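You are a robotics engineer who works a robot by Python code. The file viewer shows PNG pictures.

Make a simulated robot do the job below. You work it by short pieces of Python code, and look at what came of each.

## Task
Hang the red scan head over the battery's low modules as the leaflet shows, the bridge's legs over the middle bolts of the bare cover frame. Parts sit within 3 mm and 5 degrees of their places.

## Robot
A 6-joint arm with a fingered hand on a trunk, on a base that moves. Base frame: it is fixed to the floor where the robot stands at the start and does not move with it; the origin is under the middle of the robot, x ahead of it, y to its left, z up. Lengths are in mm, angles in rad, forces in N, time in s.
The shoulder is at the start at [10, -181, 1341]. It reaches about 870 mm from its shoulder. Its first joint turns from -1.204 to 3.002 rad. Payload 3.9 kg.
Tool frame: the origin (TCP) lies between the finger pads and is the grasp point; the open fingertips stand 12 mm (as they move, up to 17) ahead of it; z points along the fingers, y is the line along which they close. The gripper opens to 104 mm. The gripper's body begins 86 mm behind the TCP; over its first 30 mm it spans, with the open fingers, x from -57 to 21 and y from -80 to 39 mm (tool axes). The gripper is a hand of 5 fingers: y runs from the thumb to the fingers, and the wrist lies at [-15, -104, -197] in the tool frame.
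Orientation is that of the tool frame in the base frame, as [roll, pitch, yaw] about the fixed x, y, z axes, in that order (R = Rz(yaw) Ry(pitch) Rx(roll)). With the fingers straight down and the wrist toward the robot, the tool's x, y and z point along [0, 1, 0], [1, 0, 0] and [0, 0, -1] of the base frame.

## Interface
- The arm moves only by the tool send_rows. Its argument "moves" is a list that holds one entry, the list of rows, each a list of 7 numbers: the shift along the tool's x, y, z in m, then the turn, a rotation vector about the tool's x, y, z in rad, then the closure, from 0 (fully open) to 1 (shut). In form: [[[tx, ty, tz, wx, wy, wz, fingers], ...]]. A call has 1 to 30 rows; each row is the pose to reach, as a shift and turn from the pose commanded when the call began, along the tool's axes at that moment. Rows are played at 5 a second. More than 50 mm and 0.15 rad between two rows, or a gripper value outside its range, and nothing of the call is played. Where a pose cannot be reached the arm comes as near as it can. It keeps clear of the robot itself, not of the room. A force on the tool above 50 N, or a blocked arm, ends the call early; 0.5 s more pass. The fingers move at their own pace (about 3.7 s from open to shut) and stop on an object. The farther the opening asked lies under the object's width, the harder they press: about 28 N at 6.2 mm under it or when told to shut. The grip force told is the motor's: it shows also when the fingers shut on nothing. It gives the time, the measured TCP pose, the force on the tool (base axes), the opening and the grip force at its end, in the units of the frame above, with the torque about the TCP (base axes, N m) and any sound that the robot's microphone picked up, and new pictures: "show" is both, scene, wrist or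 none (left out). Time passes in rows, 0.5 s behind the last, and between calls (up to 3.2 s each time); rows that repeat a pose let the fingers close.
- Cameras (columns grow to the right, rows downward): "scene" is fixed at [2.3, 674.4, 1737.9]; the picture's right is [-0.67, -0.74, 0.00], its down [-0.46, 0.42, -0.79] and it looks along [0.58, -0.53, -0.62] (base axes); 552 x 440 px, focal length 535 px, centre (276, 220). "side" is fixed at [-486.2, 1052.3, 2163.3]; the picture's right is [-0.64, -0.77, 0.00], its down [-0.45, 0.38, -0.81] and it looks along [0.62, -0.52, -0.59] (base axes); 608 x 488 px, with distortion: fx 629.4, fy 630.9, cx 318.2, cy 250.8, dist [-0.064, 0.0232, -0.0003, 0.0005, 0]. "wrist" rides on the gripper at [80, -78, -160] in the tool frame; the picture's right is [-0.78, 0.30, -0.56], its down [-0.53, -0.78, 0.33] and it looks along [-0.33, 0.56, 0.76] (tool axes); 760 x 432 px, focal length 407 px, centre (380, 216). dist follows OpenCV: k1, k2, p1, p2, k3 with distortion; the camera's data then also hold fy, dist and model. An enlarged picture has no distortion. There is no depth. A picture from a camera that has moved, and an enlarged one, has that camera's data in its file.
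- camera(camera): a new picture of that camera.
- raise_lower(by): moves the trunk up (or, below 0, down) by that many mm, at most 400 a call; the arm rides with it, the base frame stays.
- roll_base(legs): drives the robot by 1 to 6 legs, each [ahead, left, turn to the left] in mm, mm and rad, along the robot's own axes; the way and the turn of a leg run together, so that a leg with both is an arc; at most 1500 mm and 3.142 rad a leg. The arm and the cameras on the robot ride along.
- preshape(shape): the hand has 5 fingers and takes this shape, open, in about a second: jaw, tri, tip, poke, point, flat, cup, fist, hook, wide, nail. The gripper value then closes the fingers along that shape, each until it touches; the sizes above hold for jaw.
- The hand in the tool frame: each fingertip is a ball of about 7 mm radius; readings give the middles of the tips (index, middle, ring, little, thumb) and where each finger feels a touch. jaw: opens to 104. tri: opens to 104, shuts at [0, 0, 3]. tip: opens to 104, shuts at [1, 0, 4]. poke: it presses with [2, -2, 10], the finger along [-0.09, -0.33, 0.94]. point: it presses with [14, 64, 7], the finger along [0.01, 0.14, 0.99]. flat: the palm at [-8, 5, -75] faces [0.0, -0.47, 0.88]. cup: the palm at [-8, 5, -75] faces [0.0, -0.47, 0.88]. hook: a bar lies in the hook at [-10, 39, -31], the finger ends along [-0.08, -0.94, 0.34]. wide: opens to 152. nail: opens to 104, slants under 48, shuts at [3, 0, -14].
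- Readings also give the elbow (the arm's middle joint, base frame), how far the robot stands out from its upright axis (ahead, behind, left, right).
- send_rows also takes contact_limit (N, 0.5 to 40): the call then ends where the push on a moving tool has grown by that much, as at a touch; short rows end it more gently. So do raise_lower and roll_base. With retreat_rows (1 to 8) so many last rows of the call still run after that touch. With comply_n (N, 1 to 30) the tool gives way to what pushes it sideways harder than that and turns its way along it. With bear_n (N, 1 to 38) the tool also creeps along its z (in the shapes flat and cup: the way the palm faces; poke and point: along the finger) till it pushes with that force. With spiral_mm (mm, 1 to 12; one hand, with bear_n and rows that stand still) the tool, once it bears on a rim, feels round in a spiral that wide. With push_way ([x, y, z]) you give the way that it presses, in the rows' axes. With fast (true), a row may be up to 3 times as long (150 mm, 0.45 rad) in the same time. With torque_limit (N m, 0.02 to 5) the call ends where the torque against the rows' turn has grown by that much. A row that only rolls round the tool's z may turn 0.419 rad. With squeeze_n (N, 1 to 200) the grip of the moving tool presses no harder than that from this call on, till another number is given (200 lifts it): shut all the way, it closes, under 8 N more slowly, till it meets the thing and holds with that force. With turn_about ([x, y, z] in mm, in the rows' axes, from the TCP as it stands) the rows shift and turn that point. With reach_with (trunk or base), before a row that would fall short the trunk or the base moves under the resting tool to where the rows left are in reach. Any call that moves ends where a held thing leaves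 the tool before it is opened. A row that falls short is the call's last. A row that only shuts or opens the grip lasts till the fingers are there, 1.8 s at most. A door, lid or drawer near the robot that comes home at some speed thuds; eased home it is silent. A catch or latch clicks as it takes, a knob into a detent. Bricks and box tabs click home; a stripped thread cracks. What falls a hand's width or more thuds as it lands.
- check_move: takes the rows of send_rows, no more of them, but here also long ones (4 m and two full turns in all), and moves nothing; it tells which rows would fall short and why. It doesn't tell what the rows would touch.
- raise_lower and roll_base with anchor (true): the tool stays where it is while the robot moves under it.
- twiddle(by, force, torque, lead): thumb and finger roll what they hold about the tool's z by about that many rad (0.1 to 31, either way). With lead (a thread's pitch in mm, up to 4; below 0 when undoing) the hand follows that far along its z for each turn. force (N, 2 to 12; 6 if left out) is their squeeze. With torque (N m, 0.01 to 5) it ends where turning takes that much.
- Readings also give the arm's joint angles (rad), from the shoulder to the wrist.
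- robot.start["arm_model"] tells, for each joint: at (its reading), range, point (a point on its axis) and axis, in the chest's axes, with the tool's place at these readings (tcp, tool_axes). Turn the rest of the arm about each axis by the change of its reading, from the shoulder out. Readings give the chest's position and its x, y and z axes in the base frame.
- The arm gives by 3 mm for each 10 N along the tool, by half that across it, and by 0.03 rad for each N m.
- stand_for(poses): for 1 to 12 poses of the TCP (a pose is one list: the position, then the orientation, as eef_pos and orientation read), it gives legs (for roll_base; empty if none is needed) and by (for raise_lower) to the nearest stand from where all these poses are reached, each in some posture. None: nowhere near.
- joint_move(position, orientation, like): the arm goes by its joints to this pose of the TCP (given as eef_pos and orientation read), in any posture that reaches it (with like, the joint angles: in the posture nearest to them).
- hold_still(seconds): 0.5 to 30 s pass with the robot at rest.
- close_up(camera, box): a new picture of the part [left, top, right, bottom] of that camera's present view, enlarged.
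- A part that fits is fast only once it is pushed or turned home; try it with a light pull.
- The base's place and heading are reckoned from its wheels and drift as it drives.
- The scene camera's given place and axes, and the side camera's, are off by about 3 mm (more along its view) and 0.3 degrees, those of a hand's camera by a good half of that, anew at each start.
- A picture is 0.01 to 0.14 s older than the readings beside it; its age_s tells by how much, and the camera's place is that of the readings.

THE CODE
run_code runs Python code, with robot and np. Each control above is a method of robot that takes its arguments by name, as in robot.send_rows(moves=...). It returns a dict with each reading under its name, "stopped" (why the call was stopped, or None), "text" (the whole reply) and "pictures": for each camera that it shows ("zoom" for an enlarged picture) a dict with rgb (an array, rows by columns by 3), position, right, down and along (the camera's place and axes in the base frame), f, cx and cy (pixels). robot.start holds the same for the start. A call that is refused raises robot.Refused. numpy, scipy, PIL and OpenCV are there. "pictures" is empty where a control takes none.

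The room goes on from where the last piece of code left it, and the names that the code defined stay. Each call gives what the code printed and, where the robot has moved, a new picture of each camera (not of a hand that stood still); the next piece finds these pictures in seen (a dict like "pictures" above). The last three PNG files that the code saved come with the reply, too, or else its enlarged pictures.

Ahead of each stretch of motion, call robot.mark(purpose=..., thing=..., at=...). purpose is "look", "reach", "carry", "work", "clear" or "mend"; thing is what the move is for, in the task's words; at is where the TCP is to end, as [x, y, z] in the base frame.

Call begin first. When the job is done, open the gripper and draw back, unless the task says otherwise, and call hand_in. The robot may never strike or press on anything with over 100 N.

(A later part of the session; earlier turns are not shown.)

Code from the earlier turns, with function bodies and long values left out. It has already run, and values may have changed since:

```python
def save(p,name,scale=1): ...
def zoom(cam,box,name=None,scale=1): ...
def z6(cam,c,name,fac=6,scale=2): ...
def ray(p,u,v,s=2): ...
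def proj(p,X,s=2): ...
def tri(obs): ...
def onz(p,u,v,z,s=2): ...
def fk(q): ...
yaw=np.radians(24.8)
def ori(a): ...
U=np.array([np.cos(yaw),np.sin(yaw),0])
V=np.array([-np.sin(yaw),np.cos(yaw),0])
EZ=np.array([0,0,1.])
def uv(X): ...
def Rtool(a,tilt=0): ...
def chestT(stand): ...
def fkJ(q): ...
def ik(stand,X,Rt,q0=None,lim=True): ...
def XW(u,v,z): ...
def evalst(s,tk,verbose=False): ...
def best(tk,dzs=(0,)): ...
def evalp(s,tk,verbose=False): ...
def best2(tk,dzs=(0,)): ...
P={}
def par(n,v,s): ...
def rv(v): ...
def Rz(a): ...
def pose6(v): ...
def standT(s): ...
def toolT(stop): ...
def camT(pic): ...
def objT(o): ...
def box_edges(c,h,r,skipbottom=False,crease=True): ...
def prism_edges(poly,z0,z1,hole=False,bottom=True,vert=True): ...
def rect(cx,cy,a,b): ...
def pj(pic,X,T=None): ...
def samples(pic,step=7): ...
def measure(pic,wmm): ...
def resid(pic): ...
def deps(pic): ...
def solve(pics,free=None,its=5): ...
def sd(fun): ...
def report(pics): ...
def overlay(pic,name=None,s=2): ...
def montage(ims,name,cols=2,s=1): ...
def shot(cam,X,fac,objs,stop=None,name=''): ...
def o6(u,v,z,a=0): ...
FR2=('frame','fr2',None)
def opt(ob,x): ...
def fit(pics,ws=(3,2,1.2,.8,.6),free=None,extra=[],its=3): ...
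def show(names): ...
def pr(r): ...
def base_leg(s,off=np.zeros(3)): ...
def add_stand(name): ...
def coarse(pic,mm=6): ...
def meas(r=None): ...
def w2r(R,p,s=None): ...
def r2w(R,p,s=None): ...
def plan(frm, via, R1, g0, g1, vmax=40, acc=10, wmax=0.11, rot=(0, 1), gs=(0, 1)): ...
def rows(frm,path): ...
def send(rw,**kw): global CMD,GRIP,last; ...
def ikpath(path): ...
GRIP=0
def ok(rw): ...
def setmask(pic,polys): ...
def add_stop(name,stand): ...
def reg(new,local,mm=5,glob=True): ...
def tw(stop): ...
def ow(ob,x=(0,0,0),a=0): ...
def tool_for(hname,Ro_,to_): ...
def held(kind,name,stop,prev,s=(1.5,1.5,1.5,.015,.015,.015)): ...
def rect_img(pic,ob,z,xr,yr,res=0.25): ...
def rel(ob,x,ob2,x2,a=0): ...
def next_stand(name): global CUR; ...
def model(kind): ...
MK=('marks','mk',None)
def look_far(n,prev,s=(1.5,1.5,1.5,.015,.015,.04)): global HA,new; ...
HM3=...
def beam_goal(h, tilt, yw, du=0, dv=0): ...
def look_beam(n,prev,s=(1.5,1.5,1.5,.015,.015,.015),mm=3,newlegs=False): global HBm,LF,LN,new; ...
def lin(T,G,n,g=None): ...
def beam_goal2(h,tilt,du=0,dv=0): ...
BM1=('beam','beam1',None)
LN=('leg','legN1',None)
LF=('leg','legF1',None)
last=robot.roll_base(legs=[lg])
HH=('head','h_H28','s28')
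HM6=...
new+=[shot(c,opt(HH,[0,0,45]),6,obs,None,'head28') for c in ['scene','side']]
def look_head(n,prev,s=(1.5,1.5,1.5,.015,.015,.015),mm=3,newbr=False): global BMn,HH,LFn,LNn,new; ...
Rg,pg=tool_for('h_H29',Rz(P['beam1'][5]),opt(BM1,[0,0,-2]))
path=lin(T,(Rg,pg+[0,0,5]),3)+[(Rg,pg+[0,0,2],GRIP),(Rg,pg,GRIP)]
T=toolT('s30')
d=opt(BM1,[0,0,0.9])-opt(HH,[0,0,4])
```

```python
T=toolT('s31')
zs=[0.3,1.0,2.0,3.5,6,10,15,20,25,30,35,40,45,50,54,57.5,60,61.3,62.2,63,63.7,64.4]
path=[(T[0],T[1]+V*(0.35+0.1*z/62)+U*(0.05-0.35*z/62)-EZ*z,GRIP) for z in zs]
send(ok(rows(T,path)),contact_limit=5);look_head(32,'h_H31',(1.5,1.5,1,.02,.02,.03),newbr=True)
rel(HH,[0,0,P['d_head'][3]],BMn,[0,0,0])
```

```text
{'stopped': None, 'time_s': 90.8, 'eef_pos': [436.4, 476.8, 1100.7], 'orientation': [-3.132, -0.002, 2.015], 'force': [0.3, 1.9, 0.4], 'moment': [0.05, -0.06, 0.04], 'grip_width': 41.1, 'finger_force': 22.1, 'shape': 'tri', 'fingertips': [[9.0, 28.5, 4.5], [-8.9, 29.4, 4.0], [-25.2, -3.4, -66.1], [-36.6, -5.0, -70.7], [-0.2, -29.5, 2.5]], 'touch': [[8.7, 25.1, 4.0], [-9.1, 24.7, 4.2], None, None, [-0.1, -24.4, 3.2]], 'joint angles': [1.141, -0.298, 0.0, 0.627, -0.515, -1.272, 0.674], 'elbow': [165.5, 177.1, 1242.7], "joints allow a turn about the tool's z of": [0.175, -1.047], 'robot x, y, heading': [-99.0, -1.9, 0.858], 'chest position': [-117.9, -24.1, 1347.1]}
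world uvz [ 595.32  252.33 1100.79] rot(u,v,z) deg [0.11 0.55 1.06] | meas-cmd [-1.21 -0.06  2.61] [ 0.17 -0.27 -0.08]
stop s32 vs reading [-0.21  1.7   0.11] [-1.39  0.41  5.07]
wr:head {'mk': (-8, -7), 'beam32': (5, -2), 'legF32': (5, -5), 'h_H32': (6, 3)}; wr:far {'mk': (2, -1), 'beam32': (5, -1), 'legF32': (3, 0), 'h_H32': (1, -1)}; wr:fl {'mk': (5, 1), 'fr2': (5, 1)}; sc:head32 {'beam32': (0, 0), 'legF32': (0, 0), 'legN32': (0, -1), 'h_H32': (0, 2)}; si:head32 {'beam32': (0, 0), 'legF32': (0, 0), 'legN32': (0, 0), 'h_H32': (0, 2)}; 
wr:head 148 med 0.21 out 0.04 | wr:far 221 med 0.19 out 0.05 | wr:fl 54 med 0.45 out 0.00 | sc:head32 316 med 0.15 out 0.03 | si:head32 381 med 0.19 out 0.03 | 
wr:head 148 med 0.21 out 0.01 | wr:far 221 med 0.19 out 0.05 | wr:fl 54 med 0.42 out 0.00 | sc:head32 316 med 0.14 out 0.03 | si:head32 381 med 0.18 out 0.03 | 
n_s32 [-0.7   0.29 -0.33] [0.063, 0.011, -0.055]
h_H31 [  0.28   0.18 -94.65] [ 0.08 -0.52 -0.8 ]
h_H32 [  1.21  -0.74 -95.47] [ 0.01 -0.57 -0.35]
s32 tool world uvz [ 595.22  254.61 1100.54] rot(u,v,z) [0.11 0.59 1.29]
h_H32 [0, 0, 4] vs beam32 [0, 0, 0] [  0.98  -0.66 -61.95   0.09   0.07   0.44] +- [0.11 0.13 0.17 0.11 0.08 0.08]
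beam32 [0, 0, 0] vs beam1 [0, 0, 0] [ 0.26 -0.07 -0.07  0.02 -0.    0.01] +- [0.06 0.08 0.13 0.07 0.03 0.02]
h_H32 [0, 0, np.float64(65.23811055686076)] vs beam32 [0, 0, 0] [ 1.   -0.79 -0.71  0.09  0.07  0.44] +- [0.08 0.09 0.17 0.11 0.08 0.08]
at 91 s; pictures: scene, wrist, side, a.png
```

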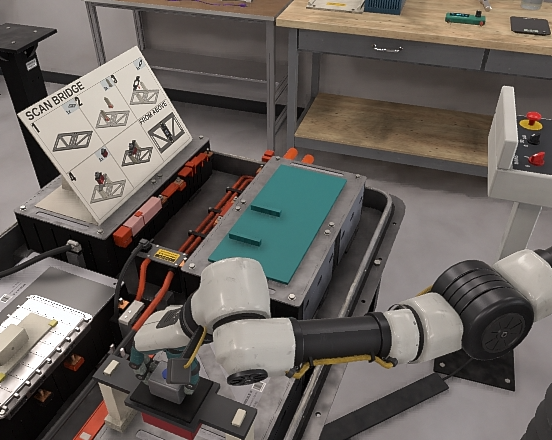

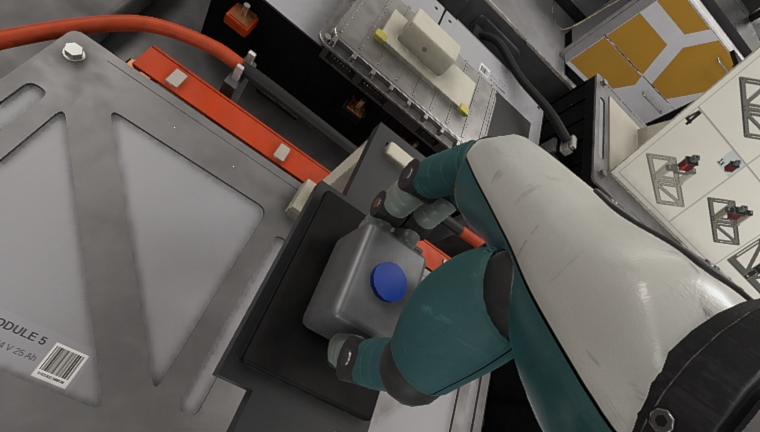

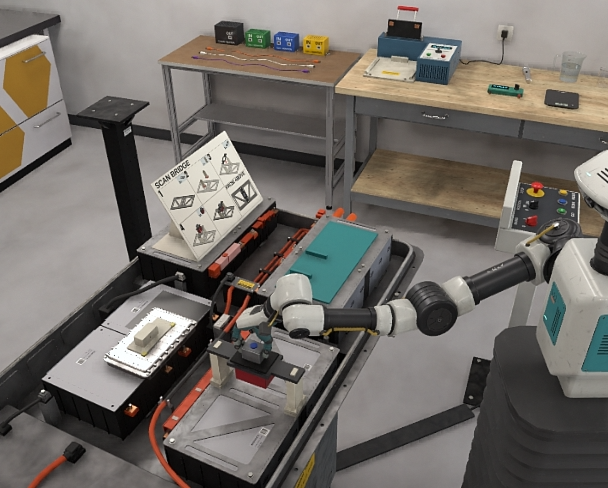

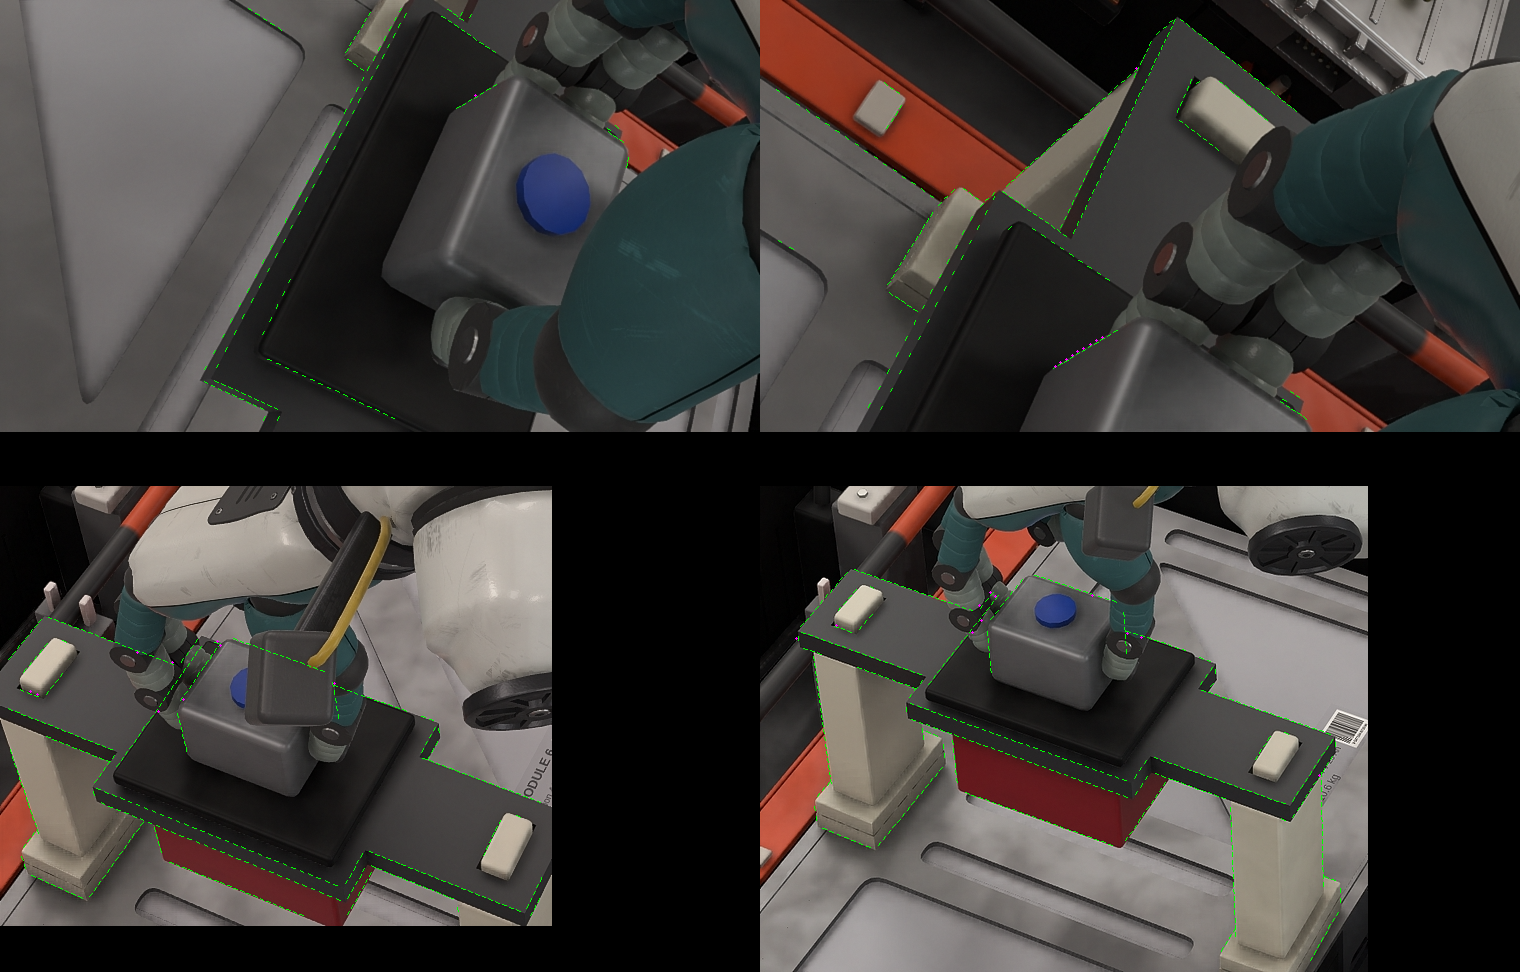

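```python
T=toolT('s32');pe=XW(510,130,1225)
robot.mark(purpose='clear',thing="the red scan head",at=w2r(T[0],pe)[1].round(1).tolist())
p1=T[1]+EZ*1.2
send(rows(T,[(T[0],p1,0.2)]*3))
assert last['grip_width']>60
T=(T[0],p1)
path=plan(T,[p1+[0,0,45],p1+[0,0,95],pe],Rtool(yaw),0.2,0.0,vmax=32,acc=7,rot=(0.3,1))
ikpath([(*w2r(R,p),g) for R,p,g in path])
send(ok(rows(T,path)));
```

```text
{'stopped': None, 'time_s': 91.9, 'eef_pos': [435.2, 477.6, 1100.2], 'orientation': [-3.129, -0.003, 2.019], 'force': [-0.2, -0.2, -0.5], 'mean force': [-0.12, 0.58, 0.39], 'moment': [0.0, 0.0, 0.03], 'grip_width': 86.0, 'finger_force': 0.0, 'shape': 'tri', 'fingertips': [[9.5, 48.0, 3.6], [-7.6, 48.5, 4.1], [-24.8, -6.6, -59.8], [-35.8, -7.8, -65.4], [-0.2, -49.7, 3.1]], 'joint angles': [1.143, -0.298, 0.0, 0.621, -0.513, -1.274, 0.675], 'elbow': [165.5, 178.2, 1244.6], "joints allow a turn about the tool's z of": [0.175, -1.047], 'robot x, y, heading': [-98.9, -2.0, 0.858], 'chest position': [-117.7, -24.4, 1347.1]}
world uvz [ 594.46  253.65 1100.26] rot(u,v,z) deg [0.16 0.72 1.29] | meas-cmd [-1.97  1.16  0.91] [ 0.22 -0.1   0.15]
rows 12 limit margins [0.1  0.1  0.1  0.1  0.09 0.1  0.07 0.09 0.11 0.12 0.12 0.1 ] min sv 55
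{'stopped': None, 'time_s': 94.8, 'eef_pos': [411.8, 329.1, 1223.2], 'orientation': [3.141, 0.002, 1.992], 'force': [0.3, 0.0, 0.7], 'moment': [-0.02, 0.0, 0.0], 'grip_width': 101.4, 'finger_force': 0.0, 'shape': 'tri', 'fingertips': [[9.5, 58.1, 3.3], [-8.6, 59.2, 4.4], [-25.5, -7.1, -56.2], [-35.5, -8.6, -62.4], [0.5, -60.1, 2.0]], 'joint angles': [0.96, -0.284, 0.0, 1.522, -0.553, -1.874, 0.284], 'elbow': [152.6, 155.9, 1191.6], "joints allow a turn about the tool's z of": [0.698, -1.047], 'robot x, y, heading': [-98.9, -2.0, 0.858], 'chest position': [-117.3, -26.2, 1347.0]}
world uvz [ 511.82  128.07 1223.26] rot(u,v,z) deg [-0.12 -0.03 -0.26] | meas-cmd [ 0.43 -0.42 -0.06] [ 0.05 -0.27 -0.11]
at 95 s; pictures: scene, wrist, side
```

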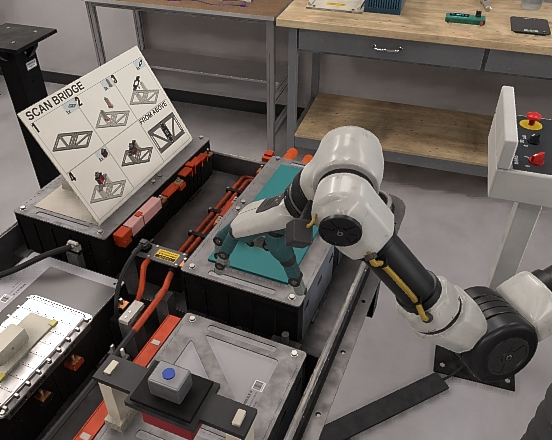

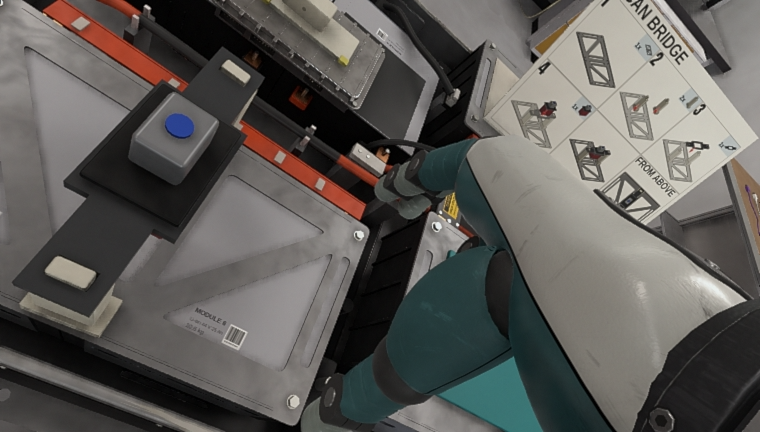

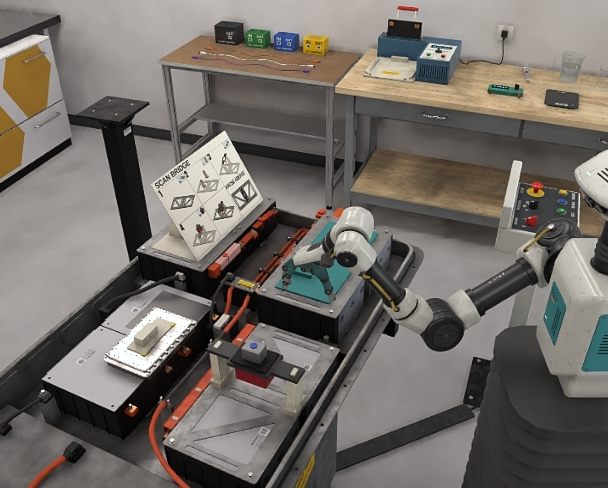

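```python
add_stop('s33','3')
par('beamE',P['beam1'],[2,2,1,.01,.01,.02]);BE=('beam','beamE',None)
par('legNE',P['legN1'],[1,1,.5,.01,.01,.02]);NE=('leg','legNE',None)
par('legFE',P['legF1'],[1,1,.5,.01,.01,.02]);FE=('leg','legFE',None)
par('headE',np.r_[opt(BM1,[0,0,-65.5]),0,0,P['beam1'][5]],[3,3,3,.03,.03,.03]);HE_=('head','headE',None)
obs=[FR2,MK,BE,NE,FE,HE_]
new=[shot('wrist',X,f,obs,'s33',nm) for nm,X,f in [('head',opt(HE_,[0,0,75]),2.5),('N',opt(NE,[0,0,80]),3.5),('F',opt(FE,[0,0,100]),4),('nr',opt(FR2,[-105,-217,0]),6),('fr',opt(FR2,[105,-217,0]),6)]]
for p in new: setmask(p,HM3)
new+=[shot(c,opt(HE_,[0,0,25]),f,obs,None,'end') for c,f in [('scene',3.1),('side',5)]]
reg(new,['n_s33','beamE','legNE','legFE','headE'],mm=3)
rel(NE,[0,0,0],FR2,[-105,0,-7.4]);rel(FE,[0,0,0],FR2,[105,0,-7.4]);rel(BE,[0,0,-10],FR2,[0,0,-7.4+110.2]);rel(HE_,[0,0,P['d_head'][3]],FR2,[0,0,-7.4+120.2])
save(new[-1]['p'],'a.png',2);save(new[0]['p'],'b.png',2);z6('wrist',(610,160),'c.png',3.2)
```

```text
stop s33 vs reading [-1.83  1.66 -0.28] [-1.34  0.45  0.5 ]
wr:head {'mk': (-1, 0), 'headE': (-1, -1), 'legFE': (-2, 1), 'beamE': (-1, -1)}; wr:N {'legNE': (-2, 0), 'headE': (-9, -7), 'beamE': (-2, -1)}; wr:F {'mk': (-3, -1), 'headE': (-1, -4), 'legFE': (-2, -1), 'beamE': (-2, 0)}; wr:nr {'fr2': (-3, -1)}; wr:fr {'mk': (-15, -9), 'fr2': (-2, -2)}; sc:end {'legNE': (-1, -1), 'fr2': (1, -1), 'beamE': (0, 0), 'mk': (0, -1), 'legFE': (0, 0), 'headE': (-1, -1)}; si:end {'legNE': (0, 0), 'fr2': (6, -3), 'beamE': (0, 0), 'mk': (0, -1), 'legFE': (0, 0), 'headE': (-1, -1)}; 
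wr:head 481 med 0.41 out 0.06 | wr:N 240 med 0.12 out 0.01 | wr:F 263 med 0.35 out 0.08 | wr:nr 24 med 0.69 out 0.00 | wr:fr 42 med 0.13 out 0.00 | sc:end 409 med 0.21 out 0.01 | si:end 454 med 0.22 out 0.01 | 
wr:head 481 med 0.40 out 0.06 | wr:N 240 med 0.12 out 0.01 | wr:F 263 med 0.34 out 0.08 | wr:nr 24 med 0.66 out 0.00 | wr:fr 42 med 0.12 out 0.00 | sc:end 409 med 0.20 out 0.01 | si:end 454 med 0.21 out 0.01 | 
legNE [0, 0, 0] vs fr2 [-105, 0, -7.4] [-0.17 -0.85  0.1  -0.02  0.04  1.8 ] +- [0.06 0.06 0.12 0.04 0.03 0.09]
legFE [0, 0, 0] vs fr2 [105, 0, -7.4] [ 0.53 -0.17  0.04 -0.05  0.04 -1.1 ] +- [0.1  0.11 0.14 0.07 0.05 0.19]
beamE [0, 0, -10] vs fr2 [0, 0, 102.8] [ 0.44 -0.5  -0.05  0.03 -0.04  0.49] +- [0.04 0.05 0.08 0.06 0.02 0.01]
headE [0, 0, np.float64(65.30910147187582)] vs fr2 [0, 0, 112.8] [ 0.88 -0.64  0.15 -0.19 -0.03  0.76] +- [0.06 0.06 0.12 0.06 0.05 0.06]
at 95 s; pictures: a.png, b.png, c.png
```

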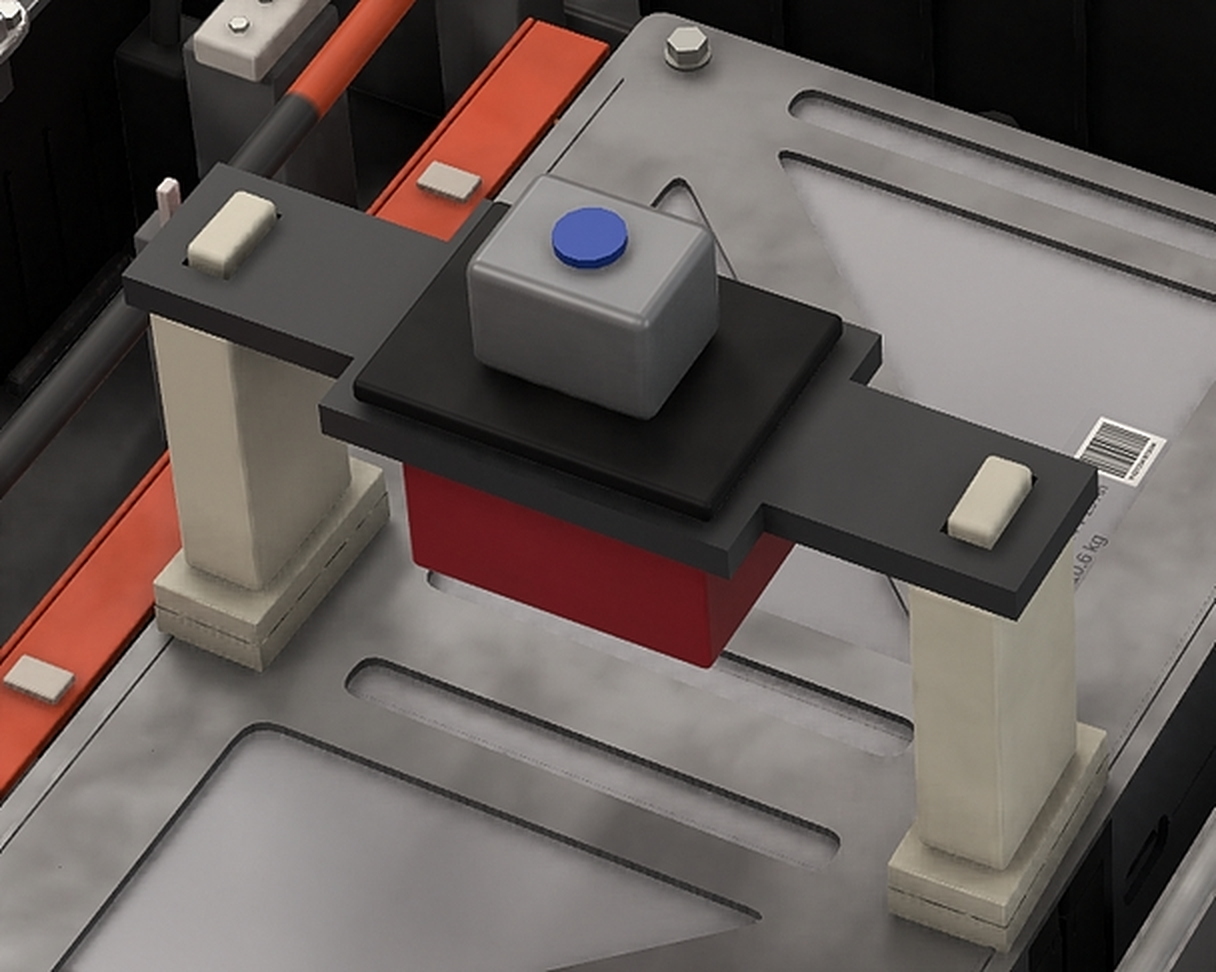

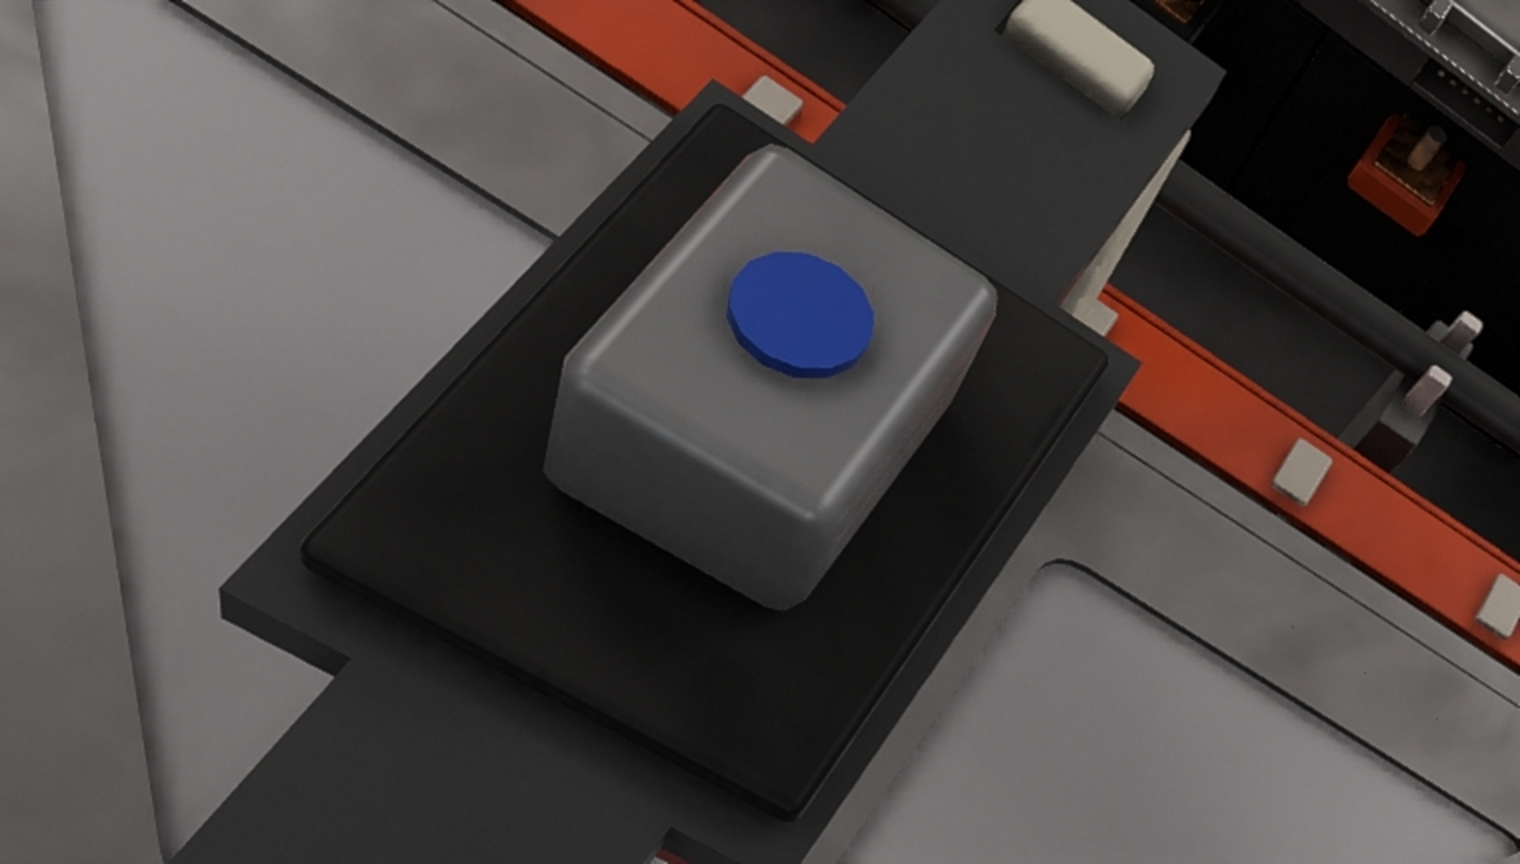

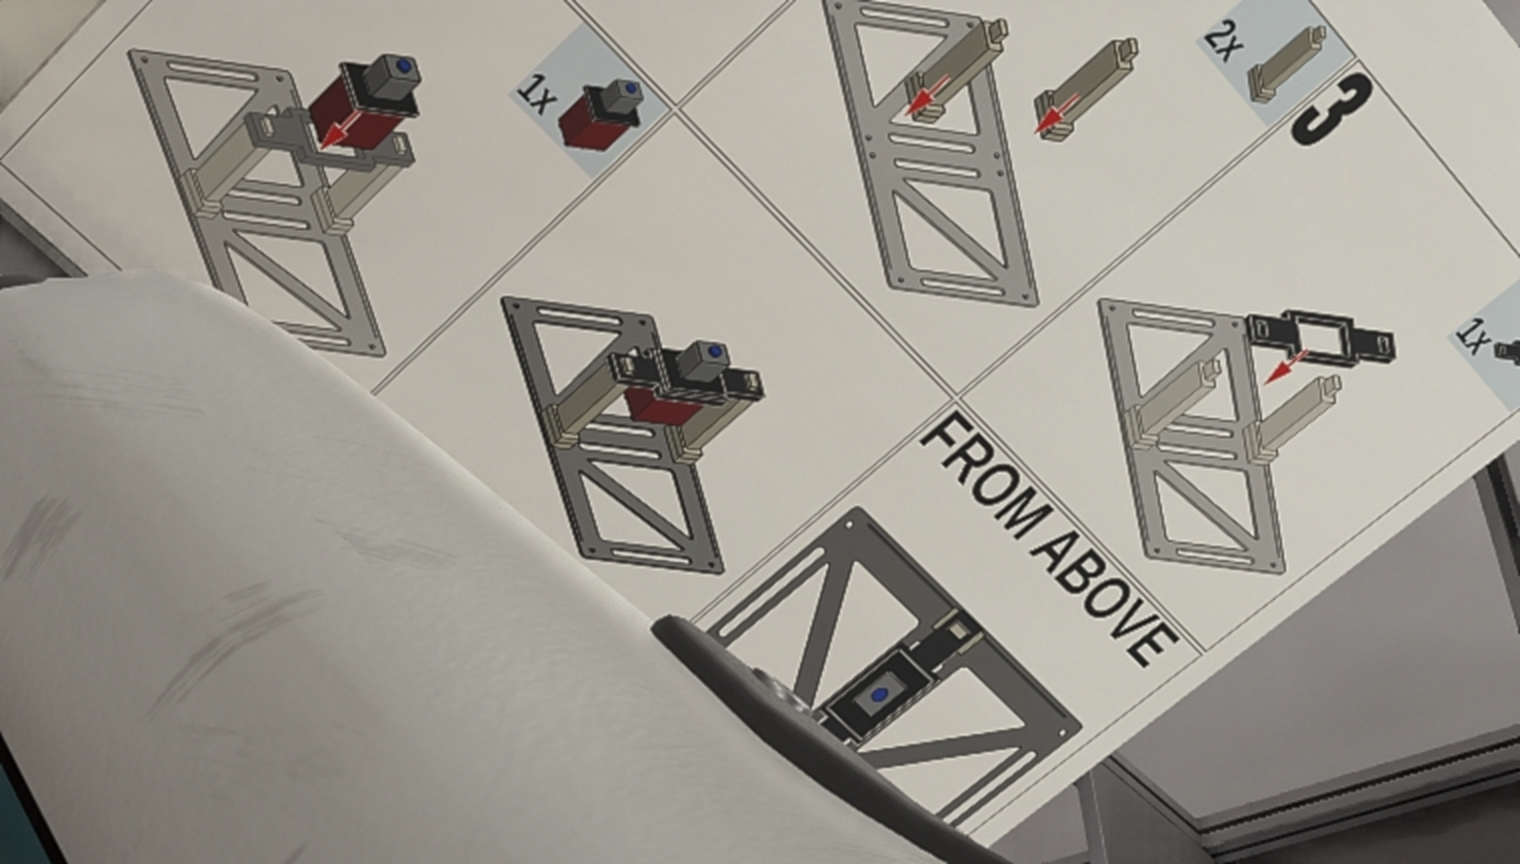

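Request:
hand_in()

```text
Handed in.
```

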